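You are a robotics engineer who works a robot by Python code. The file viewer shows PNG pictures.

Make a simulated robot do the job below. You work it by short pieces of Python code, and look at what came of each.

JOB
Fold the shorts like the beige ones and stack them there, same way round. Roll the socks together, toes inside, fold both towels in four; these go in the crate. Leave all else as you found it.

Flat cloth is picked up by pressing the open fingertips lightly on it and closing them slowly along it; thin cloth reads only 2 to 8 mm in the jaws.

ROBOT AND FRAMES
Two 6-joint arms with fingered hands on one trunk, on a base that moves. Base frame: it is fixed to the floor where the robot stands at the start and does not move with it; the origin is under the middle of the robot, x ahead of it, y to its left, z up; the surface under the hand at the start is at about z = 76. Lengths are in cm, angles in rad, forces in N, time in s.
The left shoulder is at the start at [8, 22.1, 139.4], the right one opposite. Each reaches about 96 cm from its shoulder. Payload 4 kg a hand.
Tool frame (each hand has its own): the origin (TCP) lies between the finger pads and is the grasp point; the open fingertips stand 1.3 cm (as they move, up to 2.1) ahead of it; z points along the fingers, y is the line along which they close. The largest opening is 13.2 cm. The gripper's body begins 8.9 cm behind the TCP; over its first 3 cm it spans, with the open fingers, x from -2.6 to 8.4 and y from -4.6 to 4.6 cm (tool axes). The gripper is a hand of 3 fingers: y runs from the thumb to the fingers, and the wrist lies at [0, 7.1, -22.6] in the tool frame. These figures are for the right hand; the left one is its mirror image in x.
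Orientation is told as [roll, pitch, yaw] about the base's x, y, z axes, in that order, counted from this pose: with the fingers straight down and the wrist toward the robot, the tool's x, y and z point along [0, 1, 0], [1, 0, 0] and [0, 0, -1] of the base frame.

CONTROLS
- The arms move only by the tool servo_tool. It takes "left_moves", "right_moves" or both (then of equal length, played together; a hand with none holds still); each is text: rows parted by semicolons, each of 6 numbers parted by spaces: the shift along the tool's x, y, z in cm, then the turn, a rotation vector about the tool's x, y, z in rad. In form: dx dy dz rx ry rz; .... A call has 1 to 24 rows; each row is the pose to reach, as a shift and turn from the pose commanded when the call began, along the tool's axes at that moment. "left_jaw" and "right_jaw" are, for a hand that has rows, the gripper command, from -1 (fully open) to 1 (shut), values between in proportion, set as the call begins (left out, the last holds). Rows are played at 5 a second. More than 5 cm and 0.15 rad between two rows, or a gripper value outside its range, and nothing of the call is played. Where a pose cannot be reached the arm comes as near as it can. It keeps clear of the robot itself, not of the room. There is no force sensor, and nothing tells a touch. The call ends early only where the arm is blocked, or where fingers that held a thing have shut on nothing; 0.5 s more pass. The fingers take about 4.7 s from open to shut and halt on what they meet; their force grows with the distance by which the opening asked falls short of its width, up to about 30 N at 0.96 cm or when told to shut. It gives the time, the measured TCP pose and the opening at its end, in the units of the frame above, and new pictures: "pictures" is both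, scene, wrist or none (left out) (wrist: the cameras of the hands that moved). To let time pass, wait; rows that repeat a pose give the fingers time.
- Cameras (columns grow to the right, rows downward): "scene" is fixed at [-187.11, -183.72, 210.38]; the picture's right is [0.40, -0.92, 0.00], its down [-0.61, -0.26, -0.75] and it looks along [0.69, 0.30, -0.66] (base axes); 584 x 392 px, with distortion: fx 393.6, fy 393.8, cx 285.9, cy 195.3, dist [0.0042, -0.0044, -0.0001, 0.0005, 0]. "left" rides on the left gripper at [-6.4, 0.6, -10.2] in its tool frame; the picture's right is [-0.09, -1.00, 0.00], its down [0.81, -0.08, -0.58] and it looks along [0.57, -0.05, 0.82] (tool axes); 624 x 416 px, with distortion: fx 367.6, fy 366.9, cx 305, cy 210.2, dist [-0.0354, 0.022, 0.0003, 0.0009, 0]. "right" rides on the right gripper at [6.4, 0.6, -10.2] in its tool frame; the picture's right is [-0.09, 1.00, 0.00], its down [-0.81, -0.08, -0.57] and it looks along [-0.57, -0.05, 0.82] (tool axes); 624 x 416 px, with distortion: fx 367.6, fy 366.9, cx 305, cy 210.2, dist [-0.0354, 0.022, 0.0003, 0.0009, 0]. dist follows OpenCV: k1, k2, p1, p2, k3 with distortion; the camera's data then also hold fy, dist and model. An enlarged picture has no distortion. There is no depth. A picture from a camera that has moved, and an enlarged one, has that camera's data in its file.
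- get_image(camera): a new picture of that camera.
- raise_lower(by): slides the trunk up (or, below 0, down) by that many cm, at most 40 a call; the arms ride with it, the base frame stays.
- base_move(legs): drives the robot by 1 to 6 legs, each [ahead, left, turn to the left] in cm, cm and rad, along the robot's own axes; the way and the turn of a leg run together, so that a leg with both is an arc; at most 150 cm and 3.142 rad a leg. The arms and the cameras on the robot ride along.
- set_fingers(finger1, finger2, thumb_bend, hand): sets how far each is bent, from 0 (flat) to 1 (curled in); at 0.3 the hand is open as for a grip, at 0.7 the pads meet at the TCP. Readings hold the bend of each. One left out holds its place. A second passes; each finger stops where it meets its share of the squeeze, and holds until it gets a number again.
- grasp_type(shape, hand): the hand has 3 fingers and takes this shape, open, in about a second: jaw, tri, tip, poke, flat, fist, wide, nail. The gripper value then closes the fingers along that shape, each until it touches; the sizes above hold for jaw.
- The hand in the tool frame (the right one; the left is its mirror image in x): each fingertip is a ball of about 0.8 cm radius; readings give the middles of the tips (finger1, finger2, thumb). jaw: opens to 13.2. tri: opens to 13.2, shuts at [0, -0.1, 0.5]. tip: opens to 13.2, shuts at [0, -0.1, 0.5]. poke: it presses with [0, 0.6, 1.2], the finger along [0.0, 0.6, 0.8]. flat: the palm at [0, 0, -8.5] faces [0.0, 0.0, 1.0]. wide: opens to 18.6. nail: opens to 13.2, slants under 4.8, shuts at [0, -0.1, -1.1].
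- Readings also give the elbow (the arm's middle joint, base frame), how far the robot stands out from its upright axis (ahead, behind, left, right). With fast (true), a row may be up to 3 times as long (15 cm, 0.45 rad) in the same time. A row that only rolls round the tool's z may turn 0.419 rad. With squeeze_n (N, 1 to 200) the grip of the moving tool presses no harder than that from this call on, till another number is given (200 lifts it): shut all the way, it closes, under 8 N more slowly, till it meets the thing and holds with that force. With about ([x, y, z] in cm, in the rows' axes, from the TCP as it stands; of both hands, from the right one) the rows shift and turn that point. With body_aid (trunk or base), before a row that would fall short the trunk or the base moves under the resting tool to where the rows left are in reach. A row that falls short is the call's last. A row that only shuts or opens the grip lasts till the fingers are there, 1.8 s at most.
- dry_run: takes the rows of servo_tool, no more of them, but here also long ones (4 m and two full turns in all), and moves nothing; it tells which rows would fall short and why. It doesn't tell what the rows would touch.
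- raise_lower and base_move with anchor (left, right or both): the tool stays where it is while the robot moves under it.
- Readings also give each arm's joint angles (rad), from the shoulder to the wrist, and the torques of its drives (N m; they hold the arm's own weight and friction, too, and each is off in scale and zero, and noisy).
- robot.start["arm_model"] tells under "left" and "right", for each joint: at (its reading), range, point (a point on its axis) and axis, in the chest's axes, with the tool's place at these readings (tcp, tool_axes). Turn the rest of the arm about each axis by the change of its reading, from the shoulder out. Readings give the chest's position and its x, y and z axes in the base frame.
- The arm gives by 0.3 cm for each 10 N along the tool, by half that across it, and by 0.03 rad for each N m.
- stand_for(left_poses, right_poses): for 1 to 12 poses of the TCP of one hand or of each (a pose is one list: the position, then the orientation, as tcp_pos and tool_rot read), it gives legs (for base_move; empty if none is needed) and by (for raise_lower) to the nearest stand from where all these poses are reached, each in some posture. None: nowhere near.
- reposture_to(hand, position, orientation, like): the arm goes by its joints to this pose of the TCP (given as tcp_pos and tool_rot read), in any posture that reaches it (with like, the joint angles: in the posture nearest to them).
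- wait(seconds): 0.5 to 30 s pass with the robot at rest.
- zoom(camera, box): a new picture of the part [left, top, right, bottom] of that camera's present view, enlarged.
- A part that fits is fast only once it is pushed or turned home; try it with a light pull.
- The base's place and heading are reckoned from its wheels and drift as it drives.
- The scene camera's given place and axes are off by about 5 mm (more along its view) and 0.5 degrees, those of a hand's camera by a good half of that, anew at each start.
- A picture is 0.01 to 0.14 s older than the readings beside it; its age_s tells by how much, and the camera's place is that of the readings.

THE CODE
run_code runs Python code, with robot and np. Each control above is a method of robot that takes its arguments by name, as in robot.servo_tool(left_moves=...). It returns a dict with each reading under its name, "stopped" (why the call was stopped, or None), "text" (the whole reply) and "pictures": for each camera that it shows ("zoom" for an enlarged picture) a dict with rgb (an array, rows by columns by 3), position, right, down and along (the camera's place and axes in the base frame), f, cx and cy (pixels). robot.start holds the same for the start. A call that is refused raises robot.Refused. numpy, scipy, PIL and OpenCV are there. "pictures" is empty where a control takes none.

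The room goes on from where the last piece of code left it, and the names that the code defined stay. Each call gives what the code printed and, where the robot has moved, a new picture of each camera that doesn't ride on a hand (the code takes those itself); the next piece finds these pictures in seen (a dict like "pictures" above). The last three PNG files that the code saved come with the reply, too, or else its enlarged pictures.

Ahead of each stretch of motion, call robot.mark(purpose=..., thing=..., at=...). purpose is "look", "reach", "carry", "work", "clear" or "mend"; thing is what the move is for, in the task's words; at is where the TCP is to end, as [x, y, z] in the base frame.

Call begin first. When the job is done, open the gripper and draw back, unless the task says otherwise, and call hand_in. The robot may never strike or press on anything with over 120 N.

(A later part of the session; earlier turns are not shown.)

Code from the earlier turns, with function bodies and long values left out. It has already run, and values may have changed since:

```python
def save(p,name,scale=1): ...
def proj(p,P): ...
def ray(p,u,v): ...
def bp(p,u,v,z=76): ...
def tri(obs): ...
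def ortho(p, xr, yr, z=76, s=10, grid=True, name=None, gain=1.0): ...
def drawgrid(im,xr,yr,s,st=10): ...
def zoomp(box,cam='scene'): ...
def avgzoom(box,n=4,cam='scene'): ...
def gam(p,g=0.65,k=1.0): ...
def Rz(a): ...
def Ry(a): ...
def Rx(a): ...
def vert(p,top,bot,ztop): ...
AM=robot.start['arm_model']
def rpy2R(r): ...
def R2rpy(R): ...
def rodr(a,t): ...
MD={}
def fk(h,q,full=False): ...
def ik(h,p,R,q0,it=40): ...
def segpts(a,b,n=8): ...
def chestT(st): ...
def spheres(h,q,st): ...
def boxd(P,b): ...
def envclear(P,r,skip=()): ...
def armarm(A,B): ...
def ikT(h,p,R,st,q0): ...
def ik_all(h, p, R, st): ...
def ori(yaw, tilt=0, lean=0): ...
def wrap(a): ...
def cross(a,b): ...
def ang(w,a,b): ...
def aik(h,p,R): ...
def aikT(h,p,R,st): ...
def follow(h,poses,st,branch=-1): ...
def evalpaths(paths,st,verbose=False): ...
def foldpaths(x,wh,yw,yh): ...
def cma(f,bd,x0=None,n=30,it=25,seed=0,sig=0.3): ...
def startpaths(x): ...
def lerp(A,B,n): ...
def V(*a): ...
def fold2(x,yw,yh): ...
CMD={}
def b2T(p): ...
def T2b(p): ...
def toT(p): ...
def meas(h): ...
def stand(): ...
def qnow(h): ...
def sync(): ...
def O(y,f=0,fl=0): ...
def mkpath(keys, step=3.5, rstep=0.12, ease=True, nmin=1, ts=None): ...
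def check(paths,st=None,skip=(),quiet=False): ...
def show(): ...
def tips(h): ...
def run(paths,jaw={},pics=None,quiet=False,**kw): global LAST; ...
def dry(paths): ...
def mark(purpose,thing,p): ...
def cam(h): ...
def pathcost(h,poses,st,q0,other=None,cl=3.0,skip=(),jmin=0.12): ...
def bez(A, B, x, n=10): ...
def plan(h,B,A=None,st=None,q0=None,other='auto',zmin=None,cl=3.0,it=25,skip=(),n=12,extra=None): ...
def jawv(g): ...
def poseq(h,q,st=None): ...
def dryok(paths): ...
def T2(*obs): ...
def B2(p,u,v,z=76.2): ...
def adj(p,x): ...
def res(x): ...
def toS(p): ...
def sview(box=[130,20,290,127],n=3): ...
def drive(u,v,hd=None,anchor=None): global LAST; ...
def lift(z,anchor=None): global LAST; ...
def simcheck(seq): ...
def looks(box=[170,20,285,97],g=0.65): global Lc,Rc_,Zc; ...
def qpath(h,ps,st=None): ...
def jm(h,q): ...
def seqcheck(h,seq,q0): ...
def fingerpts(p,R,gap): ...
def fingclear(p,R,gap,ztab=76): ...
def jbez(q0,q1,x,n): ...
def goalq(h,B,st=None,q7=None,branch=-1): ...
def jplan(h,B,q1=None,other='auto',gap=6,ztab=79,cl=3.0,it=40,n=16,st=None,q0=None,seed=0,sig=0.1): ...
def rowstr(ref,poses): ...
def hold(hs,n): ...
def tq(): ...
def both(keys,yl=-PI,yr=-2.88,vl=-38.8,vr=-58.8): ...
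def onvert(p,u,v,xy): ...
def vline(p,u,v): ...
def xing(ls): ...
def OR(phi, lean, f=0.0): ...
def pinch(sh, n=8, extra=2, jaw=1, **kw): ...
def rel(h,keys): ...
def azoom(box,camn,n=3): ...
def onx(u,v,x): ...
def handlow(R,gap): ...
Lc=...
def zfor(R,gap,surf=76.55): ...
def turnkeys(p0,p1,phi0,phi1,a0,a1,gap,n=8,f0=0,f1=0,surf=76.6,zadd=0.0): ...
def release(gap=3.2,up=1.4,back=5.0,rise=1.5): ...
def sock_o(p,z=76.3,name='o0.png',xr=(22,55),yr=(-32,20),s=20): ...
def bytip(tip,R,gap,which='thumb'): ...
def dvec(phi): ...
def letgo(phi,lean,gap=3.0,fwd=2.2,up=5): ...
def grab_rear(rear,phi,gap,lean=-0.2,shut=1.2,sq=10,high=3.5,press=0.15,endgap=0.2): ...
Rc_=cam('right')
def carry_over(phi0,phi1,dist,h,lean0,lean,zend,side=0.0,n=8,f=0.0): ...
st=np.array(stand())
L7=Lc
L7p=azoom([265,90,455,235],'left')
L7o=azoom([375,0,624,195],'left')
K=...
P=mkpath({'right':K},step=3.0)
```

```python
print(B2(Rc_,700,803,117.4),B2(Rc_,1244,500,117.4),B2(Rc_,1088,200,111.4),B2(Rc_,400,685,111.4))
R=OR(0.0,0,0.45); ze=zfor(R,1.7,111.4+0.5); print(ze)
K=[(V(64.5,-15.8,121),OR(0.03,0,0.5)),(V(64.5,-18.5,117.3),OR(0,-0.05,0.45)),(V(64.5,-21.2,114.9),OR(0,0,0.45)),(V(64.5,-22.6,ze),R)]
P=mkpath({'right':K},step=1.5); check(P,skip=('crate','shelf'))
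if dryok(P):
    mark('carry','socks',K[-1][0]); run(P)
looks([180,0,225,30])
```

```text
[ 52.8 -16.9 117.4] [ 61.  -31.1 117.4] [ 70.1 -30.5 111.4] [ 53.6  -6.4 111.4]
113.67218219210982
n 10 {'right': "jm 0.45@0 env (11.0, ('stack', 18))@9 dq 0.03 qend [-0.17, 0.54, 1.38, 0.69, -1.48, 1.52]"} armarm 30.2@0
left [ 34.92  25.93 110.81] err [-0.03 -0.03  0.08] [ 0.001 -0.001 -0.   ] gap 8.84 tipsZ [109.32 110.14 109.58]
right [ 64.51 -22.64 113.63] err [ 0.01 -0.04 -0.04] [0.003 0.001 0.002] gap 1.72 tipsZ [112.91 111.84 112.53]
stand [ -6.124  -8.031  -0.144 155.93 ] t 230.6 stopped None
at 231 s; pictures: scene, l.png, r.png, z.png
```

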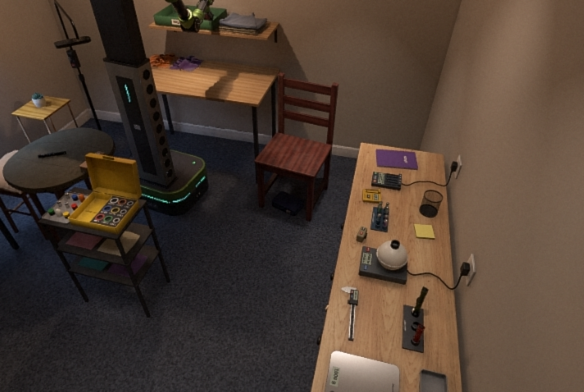

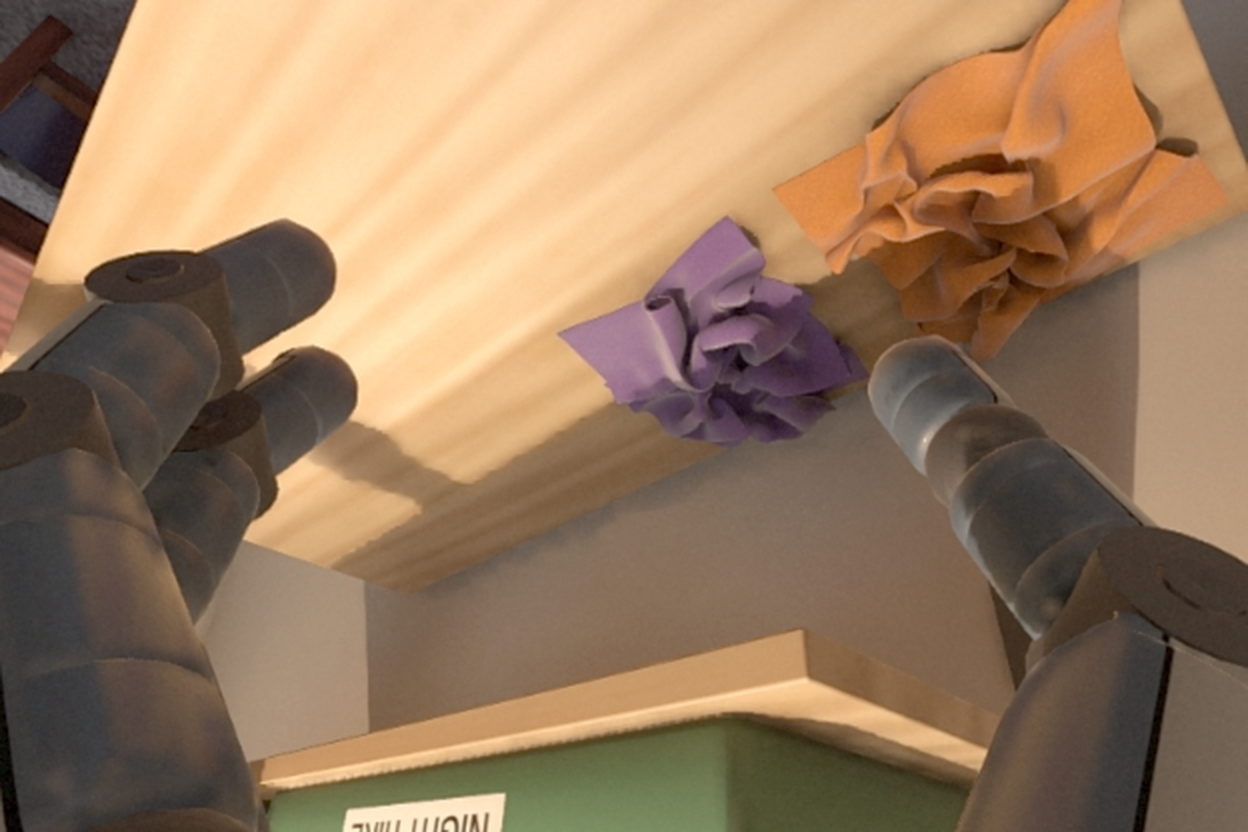

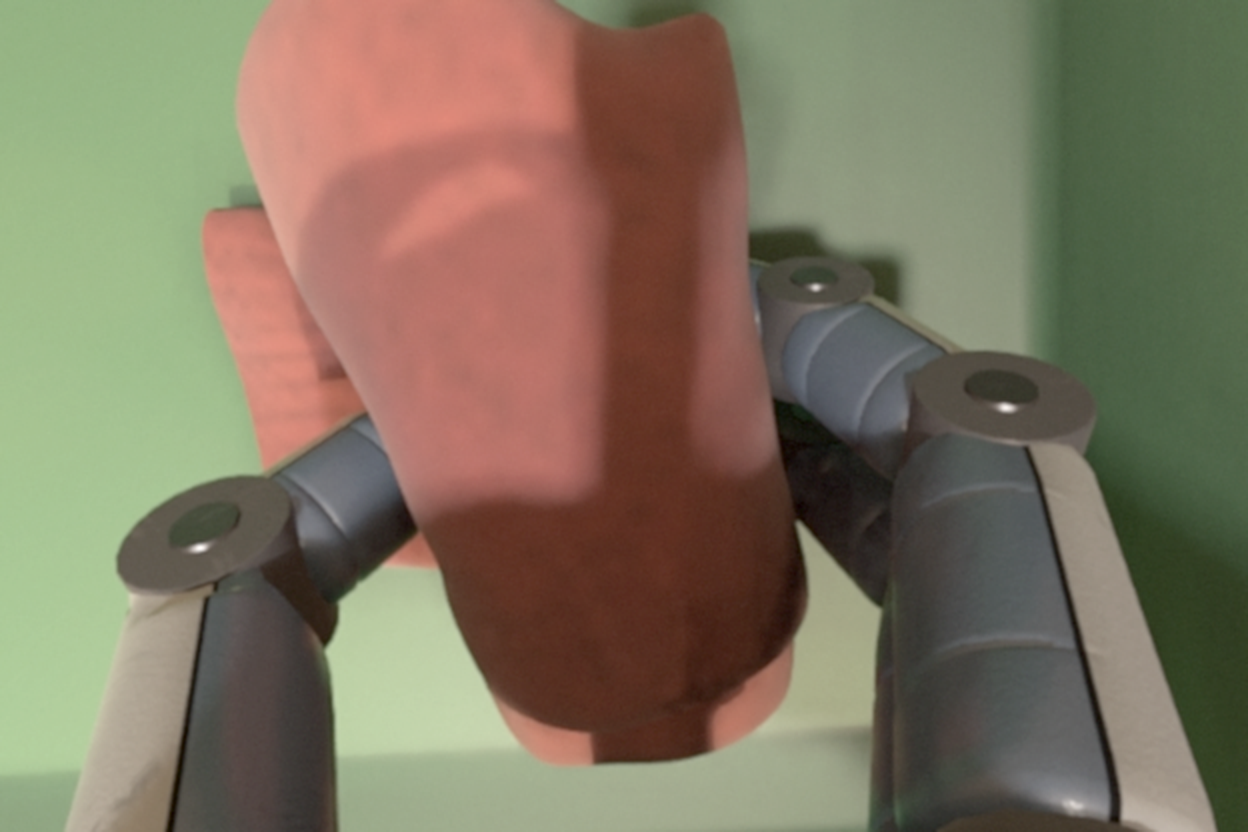

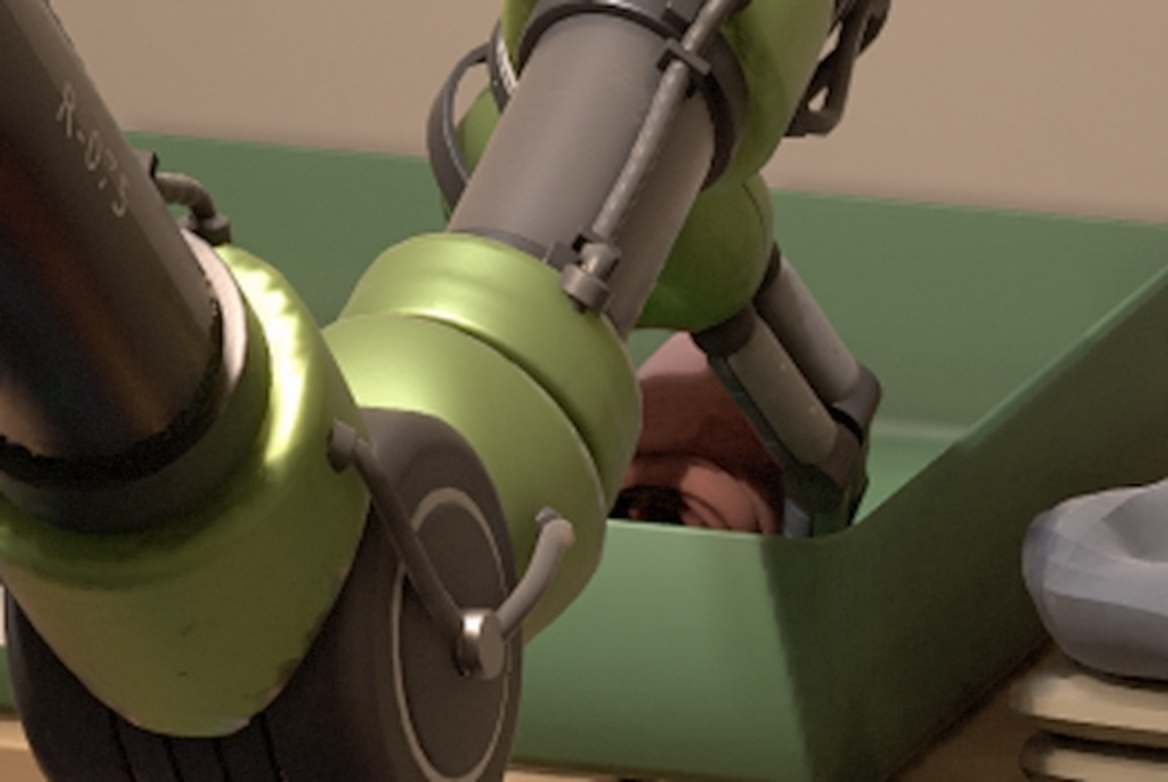

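```python
p,R=CMD['right']
mark('clear','socks',V(60,-20,125))
P={'right':lerp(CMD['right'],(p+V(0,1.1,0),R),12)[1:]}; P['right']+=[P['right'][-1]]
run(P,jaw={'right':jawv(9.2)},quiet=True)
K=[(p+V(-1.5,1.1,5),OR(0,0,0.5)),(p+V(-4,1.5,11),OR(0,0,0.62))]
P=mkpath({'right':K},step=2.2); check(P,skip=('crate','shelf')); run(P)
looks([180,0,225,30])
```

```text
n 6 {'right': "jm 0.41@5 env (12.7, ('stack', 18))@0 dq 0.09 qend [-0.2, 0.46, 1.81, 0.66, -1.6, 1.65]"} armarm 30.1@5
left [ 34.94  25.94 110.8 ] err [-0.01 -0.02  0.07] [ 0.001 -0.001 -0.   ] gap 8.84 tipsZ [109.31 110.13 109.57]
right [ 60.57 -21.18 124.62] err [ 0.07 -0.08 -0.05] [ 0.002  0.004 -0.   ] gap 9.18 tipsZ [124.11 122.75 123.55]
stand [ -6.133  -8.02   -0.144 155.93 ] t 234.9 stopped None
at 235 s; pictures: scene, l.png, r.png, z.png
```

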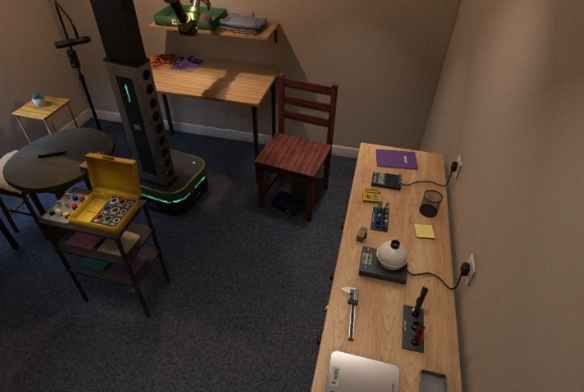

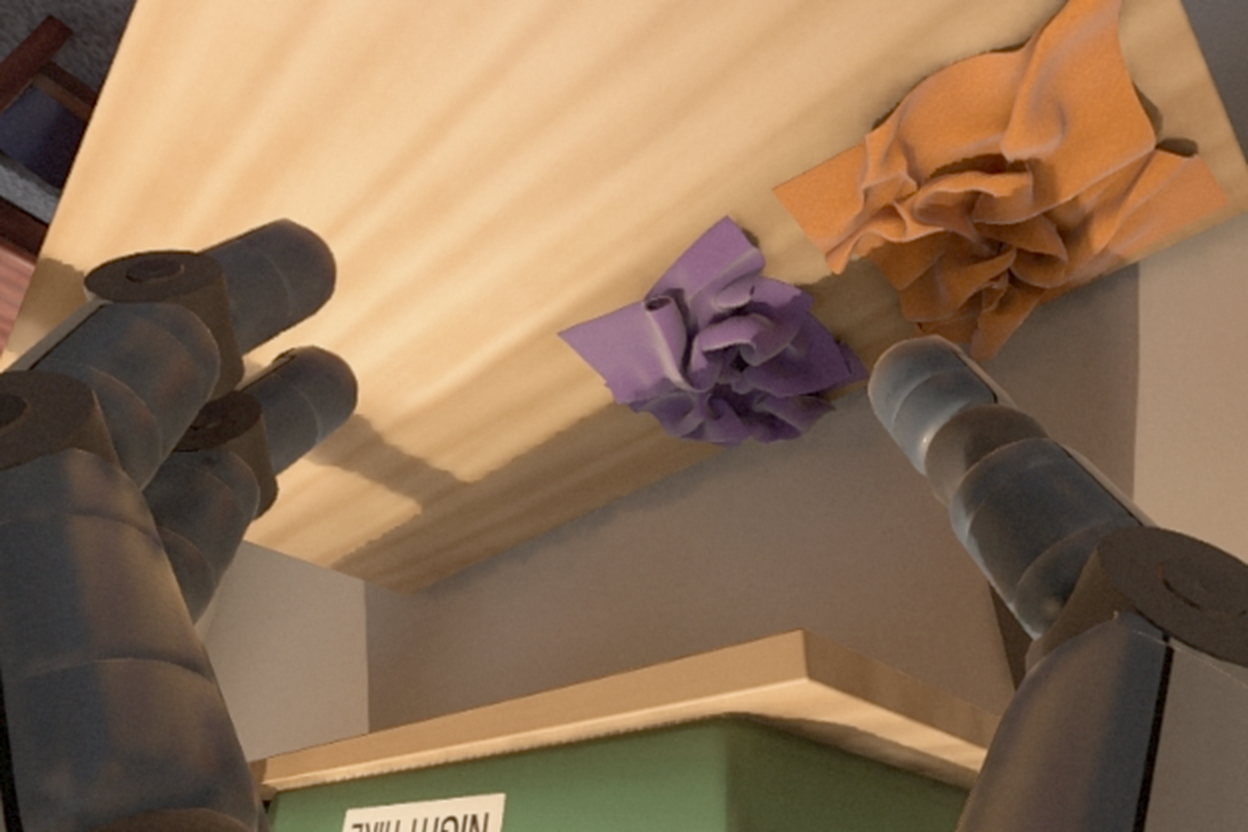

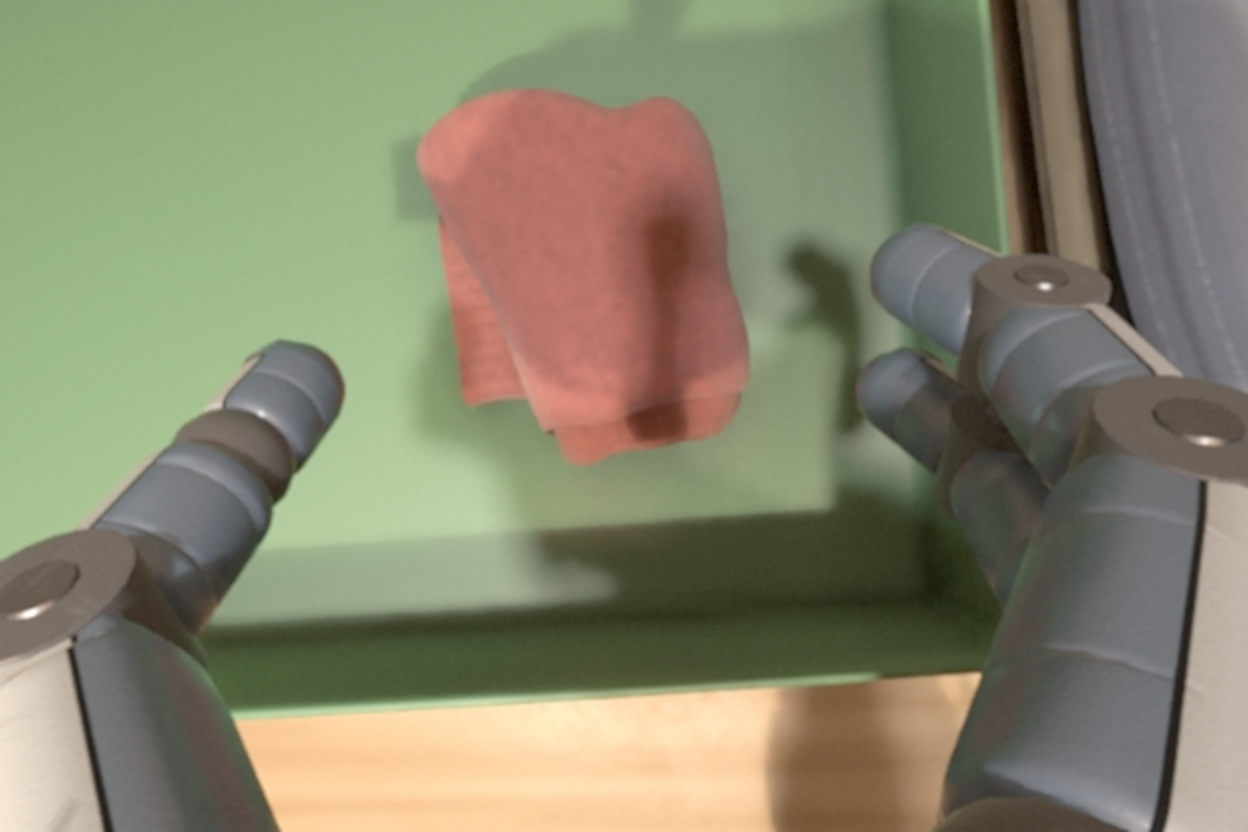

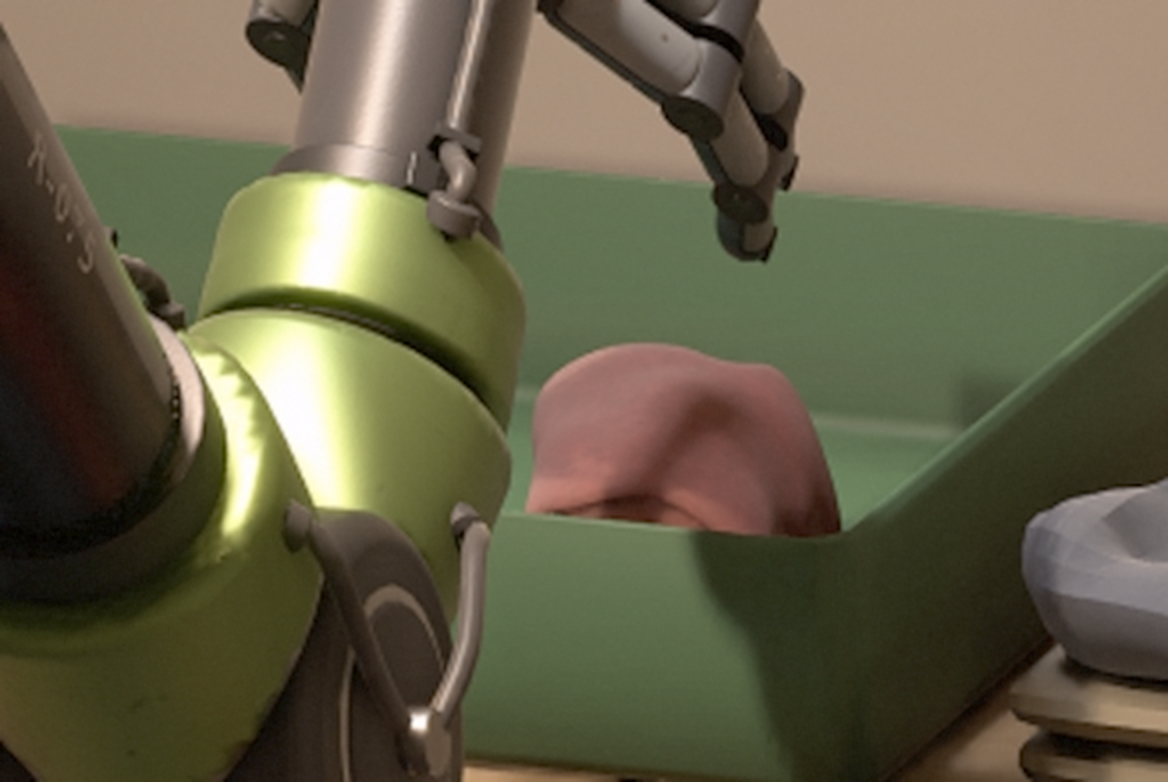

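```python
print([B2(Rc_,*p) for p in [(420,160,114.5),(465,400,111.7),(745,370,113.5),(700,140,114),(575,460,113)]])
c=sview([208,5,283,45],4); save(gam(c,0.65),'c.png',2)
save(gam(L7p,0.6),'a.png',2); save(gam(L7o,0.65),'b.png',2)
```

```text
[array([ 68.5, -15.4, 114.5]), array([ 61.1, -15.5, 111.7]), array([ 61.3, -24.9, 113.5]), array([ 68.4, -24. , 114. ]), array([ 58.8, -19.3, 113. ])]
at 235 s; pictures: c.png, a.png, b.png
```

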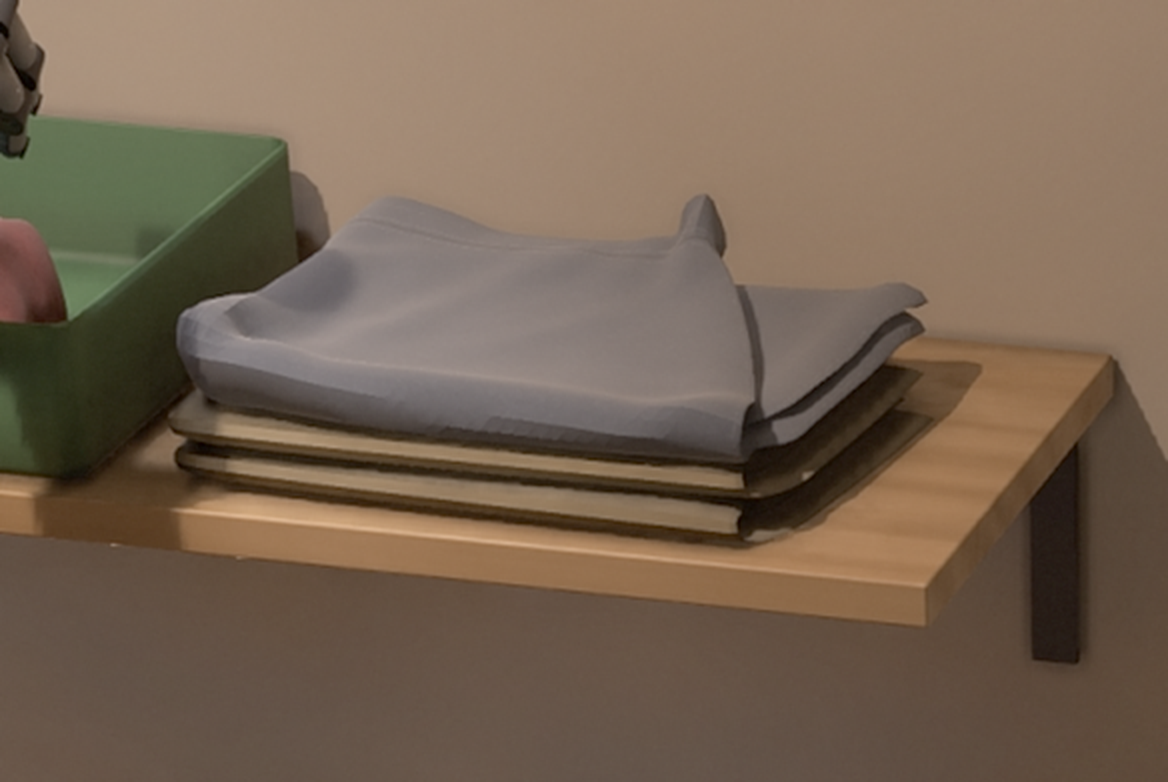

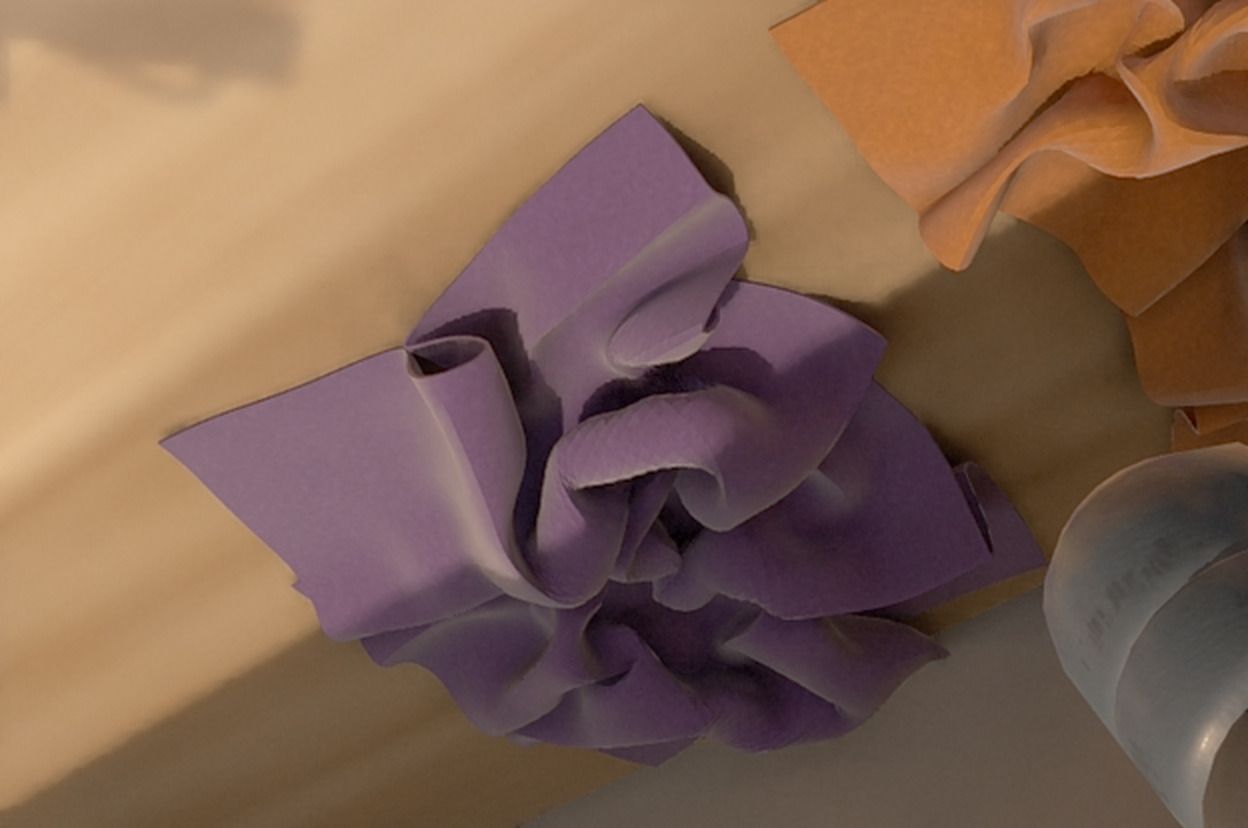

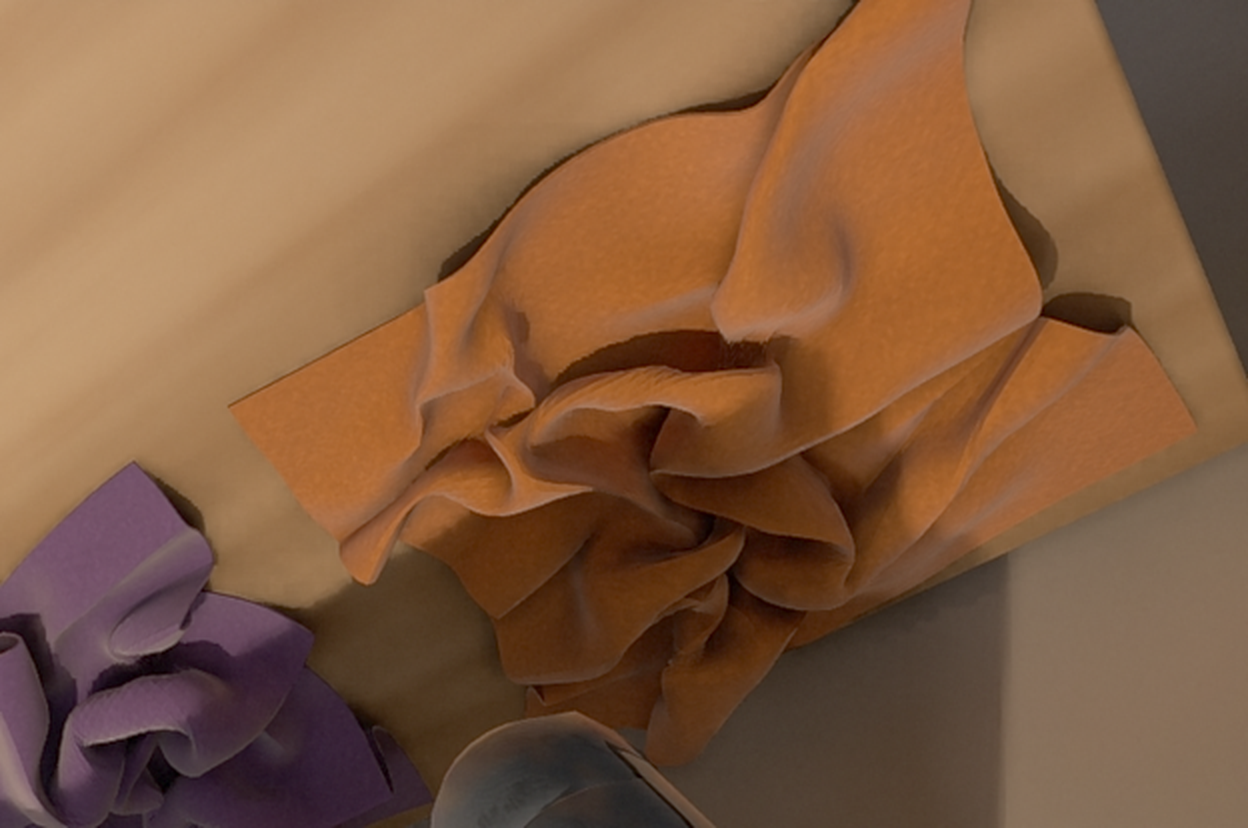

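```python
ortho(gam(L7,0.65) if isinstance(gam(L7,0.65),dict) else L7,(40,90),(-20,55),z=76.2,s=16,name='o0.png')
for nm,p,pts in [('purple',L7p,[(160,442),(640,103),(1045,566),(655,766)]),('orange',L7o,[(229,406),(1197,429),(1100,0),(1248,443)])]:
    print(nm,[B2(p,*q,76.1) for q in pts])
Z8=sview([148,50,208,76],5); save(gam(Z8,0.65),'c.png',2)
```

```text
purple [array([56.6, -6.5, 76.1]), array([56.6, 12.2, 76.1]), array([79.8,  9.8, 76.1]), array([80.9, -6.8, 76.1])]
orange [array([57.1, 15.8, 76.1]), array([78.9, 37.1, 76.1]), array([62.1, 38.7, 76.1]), array([80.6, 38.1, 76.1])]
at 235 s; pictures: o0.png, c.png
```

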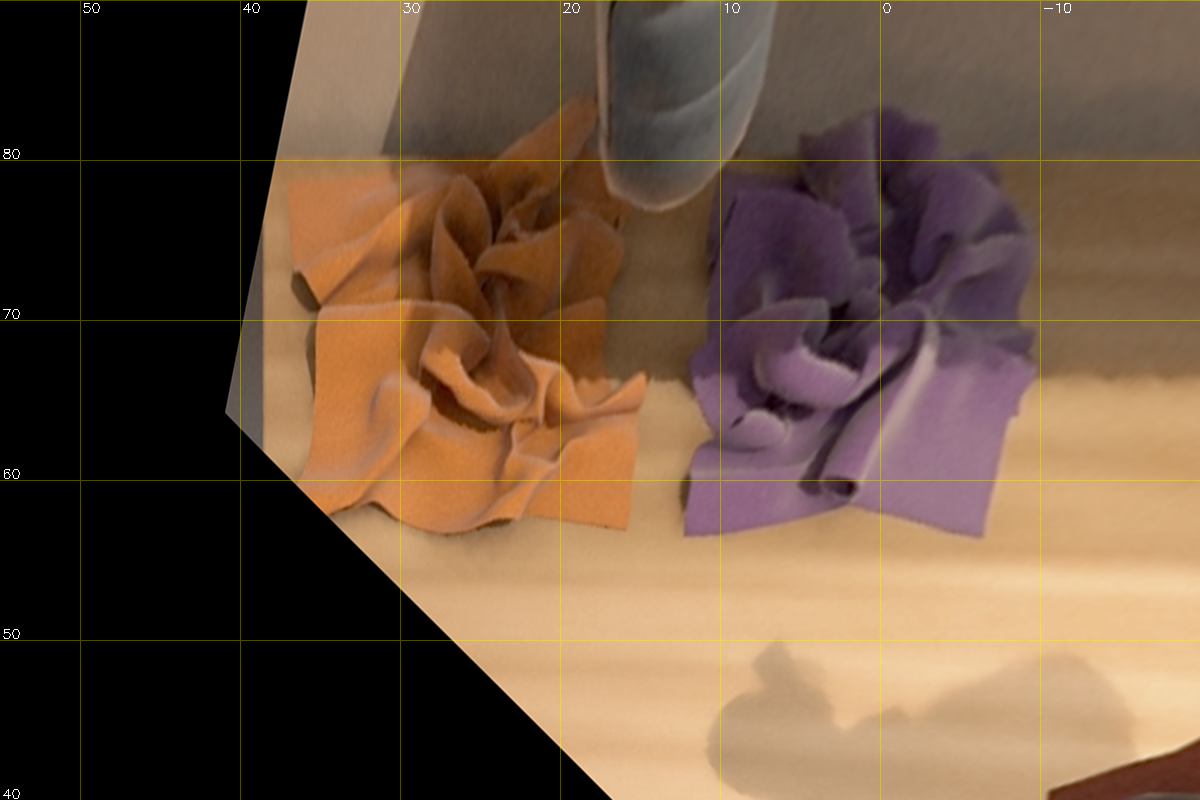

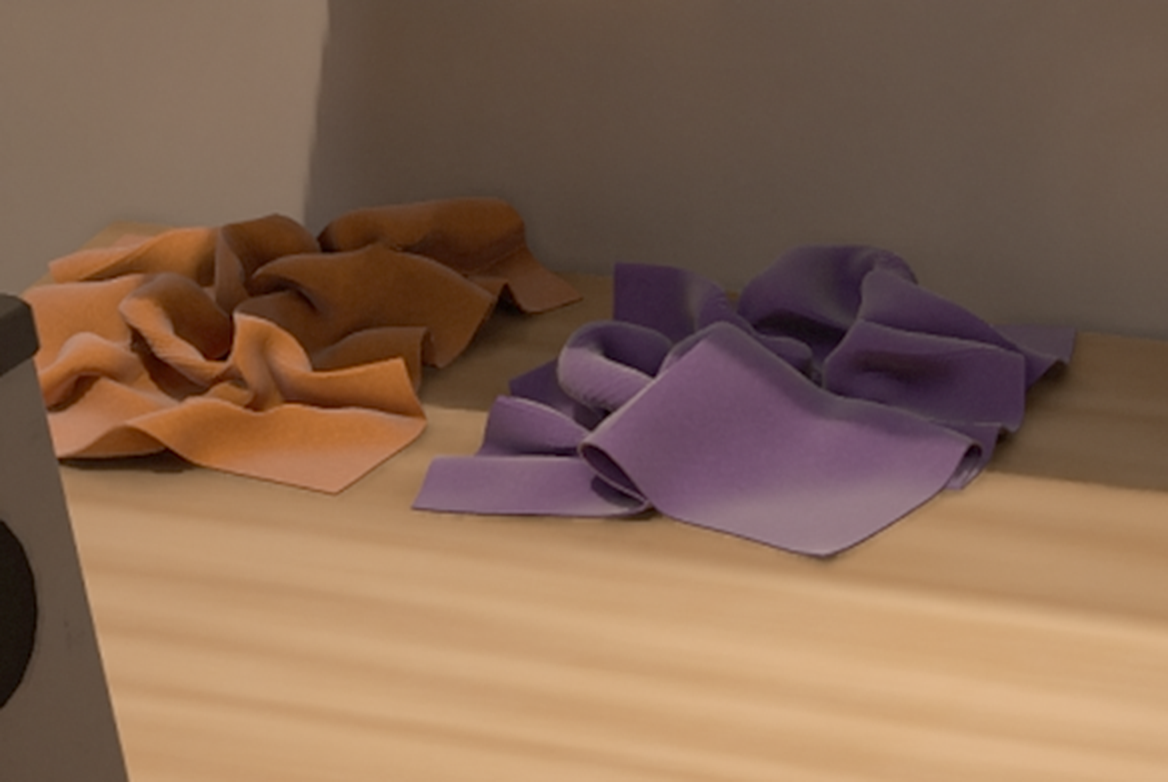

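```python
print(robot.start['text'][:2500])
print(qnow('left'),qnow('right'))
for h in('left','right'): print([j['range'] for j in AM[h]['joints']] if 'joints' in AM[h] else AM[h].keys())
```

```text
clock: 0.0
left_tcp_pos: [44.21, 59.29, 80.09]
left_tool_rot: [0.0, 0.0, 0.0]
left_finger_gap: 13.18
left_shape: jaw
left_bend: [0.3, 0.3, 0.3]
left_fingertips: [[-1.26, 7.38, 0.47], [1.17, 7.49, 0.48], [-0.03, -7.48, 0.34]]
left_joint angles: [0.712, 0.56, 0.0, 0.92, -0.478, -1.997, -0.796]
left_joint torques: [0.7, 19.26, -0.04, 6.8, -0.17, -0.26, -0.14]
left_elbow: [25.5, 37.2, 109.7]
right_tcp_pos: [44.14, -59.23, 80.15]
right_tool_rot: [0.002, 0.003, 0.0]
right_finger_gap: 13.18
right_shape: jaw
right_bend: [0.3, 0.3, 0.3]
right_fingertips: [[1.24, 7.43, 0.52], [-1.14, 7.43, 0.44], [0.0, -7.44, 0.42]]
right_joint angles: [0.714, 0.56, 0.0, 0.923, -0.48, -2.002, -0.799]
right_joint torques: [-0.27, 19.58, -0.23, 5.38, -0.3, -0.46, -0.08]
right_elbow: [25.5, -37.2, 109.6]
trunk travel left (down, up): [-64.7, 19.3]
robot x, y, heading: [-0.13, 0.06, 0.002]
stands out: [58.0, 29.0, 65.0, 65.0]
chest position: [0.36, 0.0, 139.39]
chest axes: [[1.0, 0.0, -0.0026], [0.0, 1.0, 0.0], [0.0026, 0.0, 1.0]]
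[ 0.81  -0.283  2.361  0.272 -1.375 -2.955] [-0.202  0.459  1.812  0.665 -1.604  1.658]
dict_keys(['at', 'range', 'point', 'axis', 'slides', 'tcp', 'tool_axes'])
dict_keys(['at', 'range', 'point', 'axis', 'slides', 'tcp', 'tool_axes'])
at 235 s; pictures: none, as the robot has not moved
```

```python
print(MD['left']['rng'].round(2).tolist(),MD['right']['rng'].round(2).tolist())
QREF={'left':np.array([0.3,0.3,1.7,0,-1.4,-2.5]),'right':np.array([-0.3,0.3,1.7,0.3,-1.4,2.3])}
def solve(h,p,R,st,qref=None):
    qref=QREF[h] if qref is None else qref
    s=aikT(h,np.array(p,float),R,st)
    if not s: return None
    x=min(s,key=lambda x:np.abs(wrap(x-qref)).sum()); return qref+wrap(x-qref)
for zt in (158,):
 for bu in (-6.3,-12):
  st=(bu,-8,0,zt)
  for (u,z) in [(26,127),(30,123),(38,114),(49,101),(40,93),(27,78)]:
    for h,v,yaw in(('left',4.5,-2.9),('right',-20.5,-2.9)):
        row=[]
        for f in (0,0.3,0.6,0.9,1.2,1.5):
            q=solve(h,(u,v,z),O(yaw,f),st)
            row.append('  no  ' if q is None else '%5.2f/%4.1f'%(jm(h,q),envclear(*spheres(h,q,st))[0]))
        print(zt,bu,u,z,h[0],row)
```

```text
[[-1.87, 1.87], [-1.15, 2.16], [0.03, 2.57], [-2.86, 2.86], [-2.01, 2.01], [-3.0, 3.0]] [[-1.87, 1.87], [-1.15, 2.16], [0.03, 2.57], [-2.86, 2.86], [-2.01, 2.01], [-3.0, 3.0]]
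158 -6.3 26 127 l ['-0.16/ 5.2', '-0.25/-2.9', '-0.21/-10.4', '-0.08/-10.1', ' 0.11/-11.7', ' 0.32/-11.0']
158 -6.3 26 127 r ['-0.23/28.5', '-0.32/30.2', '-0.72/31.7', '-1.25/32.8', '-1.51/32.6', ' 0.29/31.3']
158 -6.3 30 123 l ['-0.02/ 3.7', '-0.11/-2.6', '-0.08/-10.3', ' 0.05/-12.8', ' 0.24/-11.0', ' 0.46/-11.2']
158 -6.3 30 123 r ['-0.21/22.8', '-0.28/24.6', '-0.60/26.1', '-1.27/27.2', ' 0.21/27.3', ' 0.38/26.1']
158 -6.3 38 114 l [' 0.32/ 4.0', ' 0.24/-0.4', ' 0.26/-4.5', ' 0.38/-7.7', ' 0.58/-8.6', ' 0.47/-6.7']
158 -6.3 38 114 r ['-0.16/10.8', '-0.20/12.7', '-0.44/14.3', ' 0.35/15.6', ' 0.54/16.6', ' 0.55/16.6']
158 -6.3 49 101 l [' 0.42/-2.7', ' 0.64/-0.8', ' 0.68/ 0.8', ' 0.65/ 0.4', '-0.60/ 1.0', '-0.32/ 5.4']
158 -6.3 49 101 r ['-0.09/-2.7', '-0.12/-0.7', '-0.40/ 0.8', ' 0.57/ 2.7', ' 0.31/ 4.7', ' 0.26/ 6.5']
158 -6.3 40 93 l [' 0.59/ 2.7', ' 0.63/-0.1', ' 0.68/-2.0', ' 0.74/-2.5', '-0.50/-0.2', '  no  ']
158 -6.3 40 93 r ['-0.15/ 7.7', '-0.33/10.7', ' 0.57/12.7', ' 0.53/14.6', ' 0.37/16.5', '  no  ']
158 -6.3 27 78 l [' 0.69/-0.9', ' 0.82/-3.4', ' 0.83/-3.3', '  no  ', '  no  ', '  no  ']
158 -6.3 27 78 r ['-0.55/ 9.4', ' 0.74/ 8.9', ' 0.61/ 7.6', ' 0.32/ 5.9', '  no  ', '  no  ']
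158 -12 26 127 l ['-0.04/ 6.0', '-0.14/-0.2', '-0.15/-7.2', '-0.05/-13.2', ' 0.13/-14.2', ' 0.34/-13.9']
158 -12 26 127 r ['-0.18/28.5', '-0.20/30.2', '-0.40/31.7', '-0.99/32.8', ' 0.10/32.5', ' 0.31/31.3']
158 -12 30 123 l [' 0.12/ 4.9', ' 0.01/-0.9', ' 0.00/-7.7', ' 0.10/-10.9', ' 0.27/-11.7', ' 0.50/-10.6']
158 -12 30 123 r ['-0.17/22.8', '-0.18/24.6', '-0.34/26.1', '-0.94/27.2', ' 0.25/27.3', ' 0.47/26.1']
158 -12 38 114 l [' 0.31/ 5.0', ' 0.36/ 0.7', ' 0.36/-5.1', ' 0.46/-8.4', ' 0.65/-8.8', '-0.64/-6.9']
158 -12 38 114 r ['-0.12/10.8', '-0.14/12.7', '-0.26/14.3', '-1.10/15.6', ' 0.62/16.6', ' 0.41/16.6']
158 -12 49 101 l [' 0.40/-2.7', ' 0.61/-0.8', ' 0.90/ 0.8', ' 0.80/ 1.9', '-0.53/ 3.1', '-0.25/ 6.5']
158 -12 49 101 r ['-0.06/-2.7', '-0.07/-0.7', '-0.24/ 0.8', ' 0.46/ 2.7', ' 0.23/ 4.7', ' 0.21/ 6.5']
158 -12 40 93 l [' 0.54/ 4.1', ' 0.76/ 0.9', ' 0.67/-2.1', '-0.80/-2.0', '-0.42/ 1.9', '  no  ']
158 -12 40 93 r ['-0.10/ 7.7', '-0.21/10.7', ' 0.59/12.7', ' 0.39/14.6', ' 0.28/16.5', '  no  ']
158 -12 27 78 l [' 0.74/ 0.2', ' 0.71/-2.2', ' 0.77/-0.9', '  no  ', '  no  ', '  no  ']
158 -12 27 78 r ['-0.33/ 9.4', ' 0.63/ 8.9', ' 0.46/ 7.6', '  no  ', '  no  ', '  no  ']
at 235 s; pictures: none, as the robot has not moved
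```

```python
def best_f(h,p,yaw,st,fs=(0,0.2,0.4,0.6,0.8,1.0,1.2,1.4)):
    out=[]
    for f in fs:
        s=aikT(h,np.array(p,float),O(yaw,f),st); b=-9;qq=None
        for q in s or []:
            q=wrap(q)
            if q[4]>0: continue
            m=min(jm(h,q),envclear(*spheres(h,q,st))[0]*0.08)
            if m>b: b=m;qq=q
        out.append((b,f,None if qq is None else qq[5]))
    return out
st=(-6.3,-30,0,158)
for yaw in (-3.14,-2.4,-1.57,-0.8,0,0.8,1.57,2.4):
    print('yaw',yaw)
    for (u,z) in [(26,127),(38,114),(48,101),(27,78)]:
        o=best_f('right',(u,-42.5,z),yaw,st)
        print('  ',u,z,' '.join('%5.2f(%4.1f)'%(b,q) if q is not None else '    no     ' for b,f,q in o))
```

```text
yaw -3.14
   26 127 -0.19(-2.9) -0.26(-2.8) -0.28(-2.6) -0.24(-2.3) -0.15(-2.0) -0.04(-1.8)  0.10(-1.6)  0.24(-1.5)
   38 114  0.12(-2.9)  0.19(-2.8)  0.21(-2.7)  0.24(-2.4)  0.32(-1.9)  0.43(-1.4)  0.57(-1.0)  0.38(-0.8)
   48 101 -0.14(-2.9) -0.04(-2.8)  0.02(-2.6)  0.13(-2.2)  0.23(-1.3)  0.34(-0.7)  0.23(-0.5)  0.09(-0.4)
   27 78  0.65(-2.1)  0.74(-1.5)  0.69(-1.0)  0.61(-0.7)  0.52(-0.5)     no          no          no     
yaw -2.4
   26 127 -0.19( 2.9) -0.28( 2.8) -0.32( 2.8) -0.30( 2.8) -0.23(-3.0) -0.12(-2.4)  0.01(-2.1)  0.15(-2.0)
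   38 114  0.32( 2.7)  0.24( 2.6)  0.20( 2.5)  0.21( 2.4)  0.26( 2.2)  0.36( 1.1)  0.06(-0.3) -0.07(-0.6)
   48 101 -0.16( 2.5) -0.07( 2.4)  0.09( 2.2)  0.19( 2.0)  0.29( 1.3)  0.39( 0.2)  0.16(-0.3)  0.04(-0.5)
   27 78  0.51( 2.1)  0.51( 1.7)  0.36( 0.2) -0.17(-0.5)  0.10(-0.7)     no          no          no     
yaw -1.57
   26 127 -0.28( 2.5) -0.18( 2.3) -0.27( 2.1) -0.32( 1.8) -0.31( 1.6) -0.24( 1.5) -0.14( 1.7) -0.01( 2.9)
   38 114  0.04( 2.0)  0.19( 1.9)  0.26( 1.7)  0.21( 1.5)  0.21( 1.3)  0.26( 1.1)  0.35( 0.7)  0.45( 0.1)
   48 101 -0.27( 1.7) -0.09( 1.6) -0.01( 1.5)  0.14( 1.3)  0.31( 1.1)  0.47( 0.7)  0.44( 0.2)  0.47(-0.4)
   27 78  0.64( 1.3)  0.47( 1.1)  0.41( 0.9)  0.42( 0.5)  0.48(-0.2)  0.33(-0.8) -0.09(-1.3)     no     
yaw -0.8
   26 127 -0.58( 2.3) -0.57( 2.0) -0.49( 1.7) -0.31( 1.4) -0.32( 1.2) -0.31( 1.1) -0.25( 1.2) -0.15( 1.6)
   38 114 -0.40( 1.5) -0.29( 1.3) -0.13( 1.2)  0.07( 1.0)  0.20( 0.9)  0.20( 0.8)  0.25( 0.7)  0.34( 0.6)
   48 101 -0.16( 1.1) -0.10( 1.0)  0.03( 0.9)  0.20( 0.8)  0.30( 0.7)  0.40( 0.6)  0.50( 0.4)  0.48( 0.2)
   27 78  0.48( 0.8)  0.65( 0.7)  0.52( 0.7)  0.49( 0.6)  0.52( 0.4)  0.42( 0.1) -0.16(-1.8)  0.12(-2.3)
yaw 0
   26 127 -0.90( 2.4) -0.97( 1.9) -0.94( 1.1) -0.77( 0.6) -0.50( 0.6) -0.28( 0.6) -0.24( 0.8) -0.16( 1.1)
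   38 114 -0.75( 0.5) -0.63( 0.4) -0.47( 0.4) -0.26( 0.3) -0.00( 0.3)  0.21( 0.4)  0.24( 0.5)  0.31( 0.6)
   48 101 -0.29( 0.2) -0.19( 0.2) -0.04( 0.2)  0.13( 0.2)  0.23( 0.3)  0.34( 0.3)  0.44( 0.4)  0.54( 0.5)
   27 78  0.28( 0.3)  0.43( 0.3)  0.63( 0.4)  0.61( 0.5)  0.52( 0.7)  0.42( 1.0)  0.34( 1.6)  0.26( 2.3)
yaw 0.8
   26 127 -0.89(-2.4) -0.88(-1.9) -0.82(-1.3) -0.70(-0.9) -0.53(-0.5) -0.36(-0.2) -0.22( 0.1) -0.13( 0.4)
   38 114 -0.65(-1.0) -0.54(-0.8) -0.40(-0.7) -0.22(-0.5) -0.02(-0.3)  0.19(-0.1)  0.33( 0.1)  0.42( 0.3)
   48 101 -0.21(-0.7) -0.11(-0.6)  0.02(-0.5)  0.19(-0.4)  0.30(-0.2)  0.40(-0.1)  0.50( 0.2)  0.58( 0.5)
   27 78  0.29(-0.3)  0.40(-0.2)  0.54( 0.0)  0.61( 0.2)  0.52( 0.5)  0.42( 0.9)  0.34( 1.3)     no     
yaw 1.57
   26 127 -0.57(-2.3) -0.50(-2.0) -0.40(-1.8) -0.31(-1.5) -0.23(-1.2) -0.19(-0.9) -0.17(-0.6) -0.17(-0.4)
   38 114 -0.26(-1.7) -0.14(-1.5) -0.01(-1.3)  0.13(-1.1)  0.25(-0.9)  0.35(-0.6)  0.41(-0.3)  0.43(-0.1)
   48 101 -0.14(-1.4)  0.03(-1.3)  0.19(-1.1)  0.34(-0.9)  0.46(-0.7)  0.54(-0.4)  0.63(-0.1)  0.70( 0.2)
   27 78  0.49(-0.8)  0.56(-0.6)  0.61(-0.3)  0.61(-0.0)  0.52( 0.3)  0.42( 0.6)     no          no     
yaw 2.4
   26 127 -0.25(-2.5) -0.15(-2.4) -0.18(-2.1) -0.17(-1.9) -0.11(-1.6) -0.01(-1.4)  0.10(-1.2)  0.09(-1.0)
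   38 114  0.21(-2.2)  0.32(-2.1)  0.28(-1.9)  0.29(-1.6)  0.34(-1.4)  0.44(-1.0)  0.56(-0.8)  0.61(-0.5)
   48 101 -0.14(-2.1)  0.01(-1.9)  0.09(-1.7)  0.19(-1.4)  0.29(-1.1)  0.39(-0.7)  0.49(-0.4)  0.58(-0.1)
   27 78  0.74(-1.4)  0.74(-1.1)  0.69(-0.7)  0.61(-0.4)  0.52(-0.1)     no          no          no
at 235 s; pictures: none, as the robot has not moved
```

```python
import itertools
def margin(h,q,st):
    sp=spheres(h,q,st); e=envclear(*sp)
    return min(jm(h,q)*20,e[0],abs(q[4])*12),sp
def evalseq(seq,q0,nsub=2,verbose=False):
    # seq: list of (stand,{hand:(p,R)}); continuity in q; returns worst margin
    q=dict(q0); worst=99; tot=0; prev=None; log=[]
    for st,ps in seq:
        steps=[(st,ps)]
        if prev is not None and nsub>1:
            Ls={h:lerp(prev[1][h],ps[h],nsub+1)[1:] for h in ps}
            steps=[(tuple(np.array(prev[0])+(np.array(st)-np.array(prev[0]))*(i+1)/nsub),{h:Ls[h][i] for h in ps}) for i in range(nsub)]
        for s_,pp in steps:
            SP={}; m=99; inf={}
            for h,(p,R) in pp.items():
                s=aikT(h,np.array(p,float),R,s_)
                if not s: m=min(m,-12); inf[h]='no'; continue
                x=min(s,key=lambda x:np.abs(wrap(x-q[h])).sum()); dq=np.abs(wrap(x-q[h])).max(); q[h]=q[h]+wrap(x-q[h])
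                mm,SP[h]=margin(h,q[h],s_); m=min(m,mm)
                if prev is not None: m=min(m,(1.1-dq)*15)
                if verbose: inf[h]=(round(jm(h,q[h]),2),envclear(*SP[h]),np.round(q[h],1).tolist())
            if len(SP)==2:
                aa=armarm(SP['left'],SP['right']); m=min(m,aa); inf['aa']=round(aa,1)
            worst=min(worst,m); tot+=max(0,4-m)
            if verbose: print(np.round(next(iter(pp.values()))[0],0),round(m,1),inf)
        prev=(st,ps)
    return worst,tot,q
QR0={'left':np.array([0.0,0.3,1.7,0.3,-1.2,-2.2]),'right':np.array([-0.1,0.3,1.7,0.3,-1.2,2.3])}
# pick stand
res=[]
for bu,bv,hd,zt in itertools.product((-6,-2,2),(-8,),(-0.144,0,0.15),(124,129,134,139)):
    st=(bu,bv,hd,zt)
    w,t,_=evalseq([(st,{'left':(V(60,9.8,77.3),O(-2.9)),'right':(V(60,-4.4,77.3),O(-2.45))})],QR0)
    res.append((round(w,1),st))
print(sorted(res,reverse=True)[:12]); print([r for r in res if r[1][0]==-6])
evalseq([((-6,-8,0,134),{'left':(V(60,9.8,77.3),O(-2.9)),'right':(V(60,-4.4,77.3),O(-2.45))})],QR0,verbose=True)
```

```text
[(3.9, (2, -8, -0.144, 139)), (3.9, (-2, -8, 0, 139)), (3.9, (-2, -8, 0, 134)), (3.9, (-2, -8, -0.144, 139)), (3.9, (-2, -8, -0.144, 134)), (3.9, (-6, -8, -0.144, 134)), (3.9, (-6, -8, -0.144, 129)), (3.7, (2, -8, 0, 139)), (3.7, (-2, -8, -0.144, 129)), (3.6, (-6, -8, 0, 139)), (3.6, (-6, -8, -0.144, 124)), (3.4, (2, -8, 0.15, 139))]
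[(3.6, (-6, -8, -0.144, 124)), (3.9, (-6, -8, -0.144, 129)), (3.9, (-6, -8, -0.144, 134)), (3.0, (-6, -8, -0.144, 139)), (2.8, (-6, -8, 0, 124)), (2.8, (-6, -8, 0, 129)), (2.8, (-6, -8, 0, 134)), (3.6, (-6, -8, 0, 139)), (1.0, (-6, -8, 0.15, 124)), (1.0, (-6, -8, 0.15, 129)), (1.0, (-6, -8, 0.15, 134)), (2.0, (-6, -8, 0.15, 139))]
[60. 10. 77.] 2.8 {'left': (0.28, (2.8, ('lampB', 0)), [-0.1, 0.4, 1.3, -0.3, -1.0, -2.7]), 'right': (0.25, (4.7, ('shelf', 14)), [-0.4, 0.5, 1.0, 0.3, -0.9, 2.7]), 'aa': 5.0}
at 235 s; pictures: none, as the robot has not moved
```

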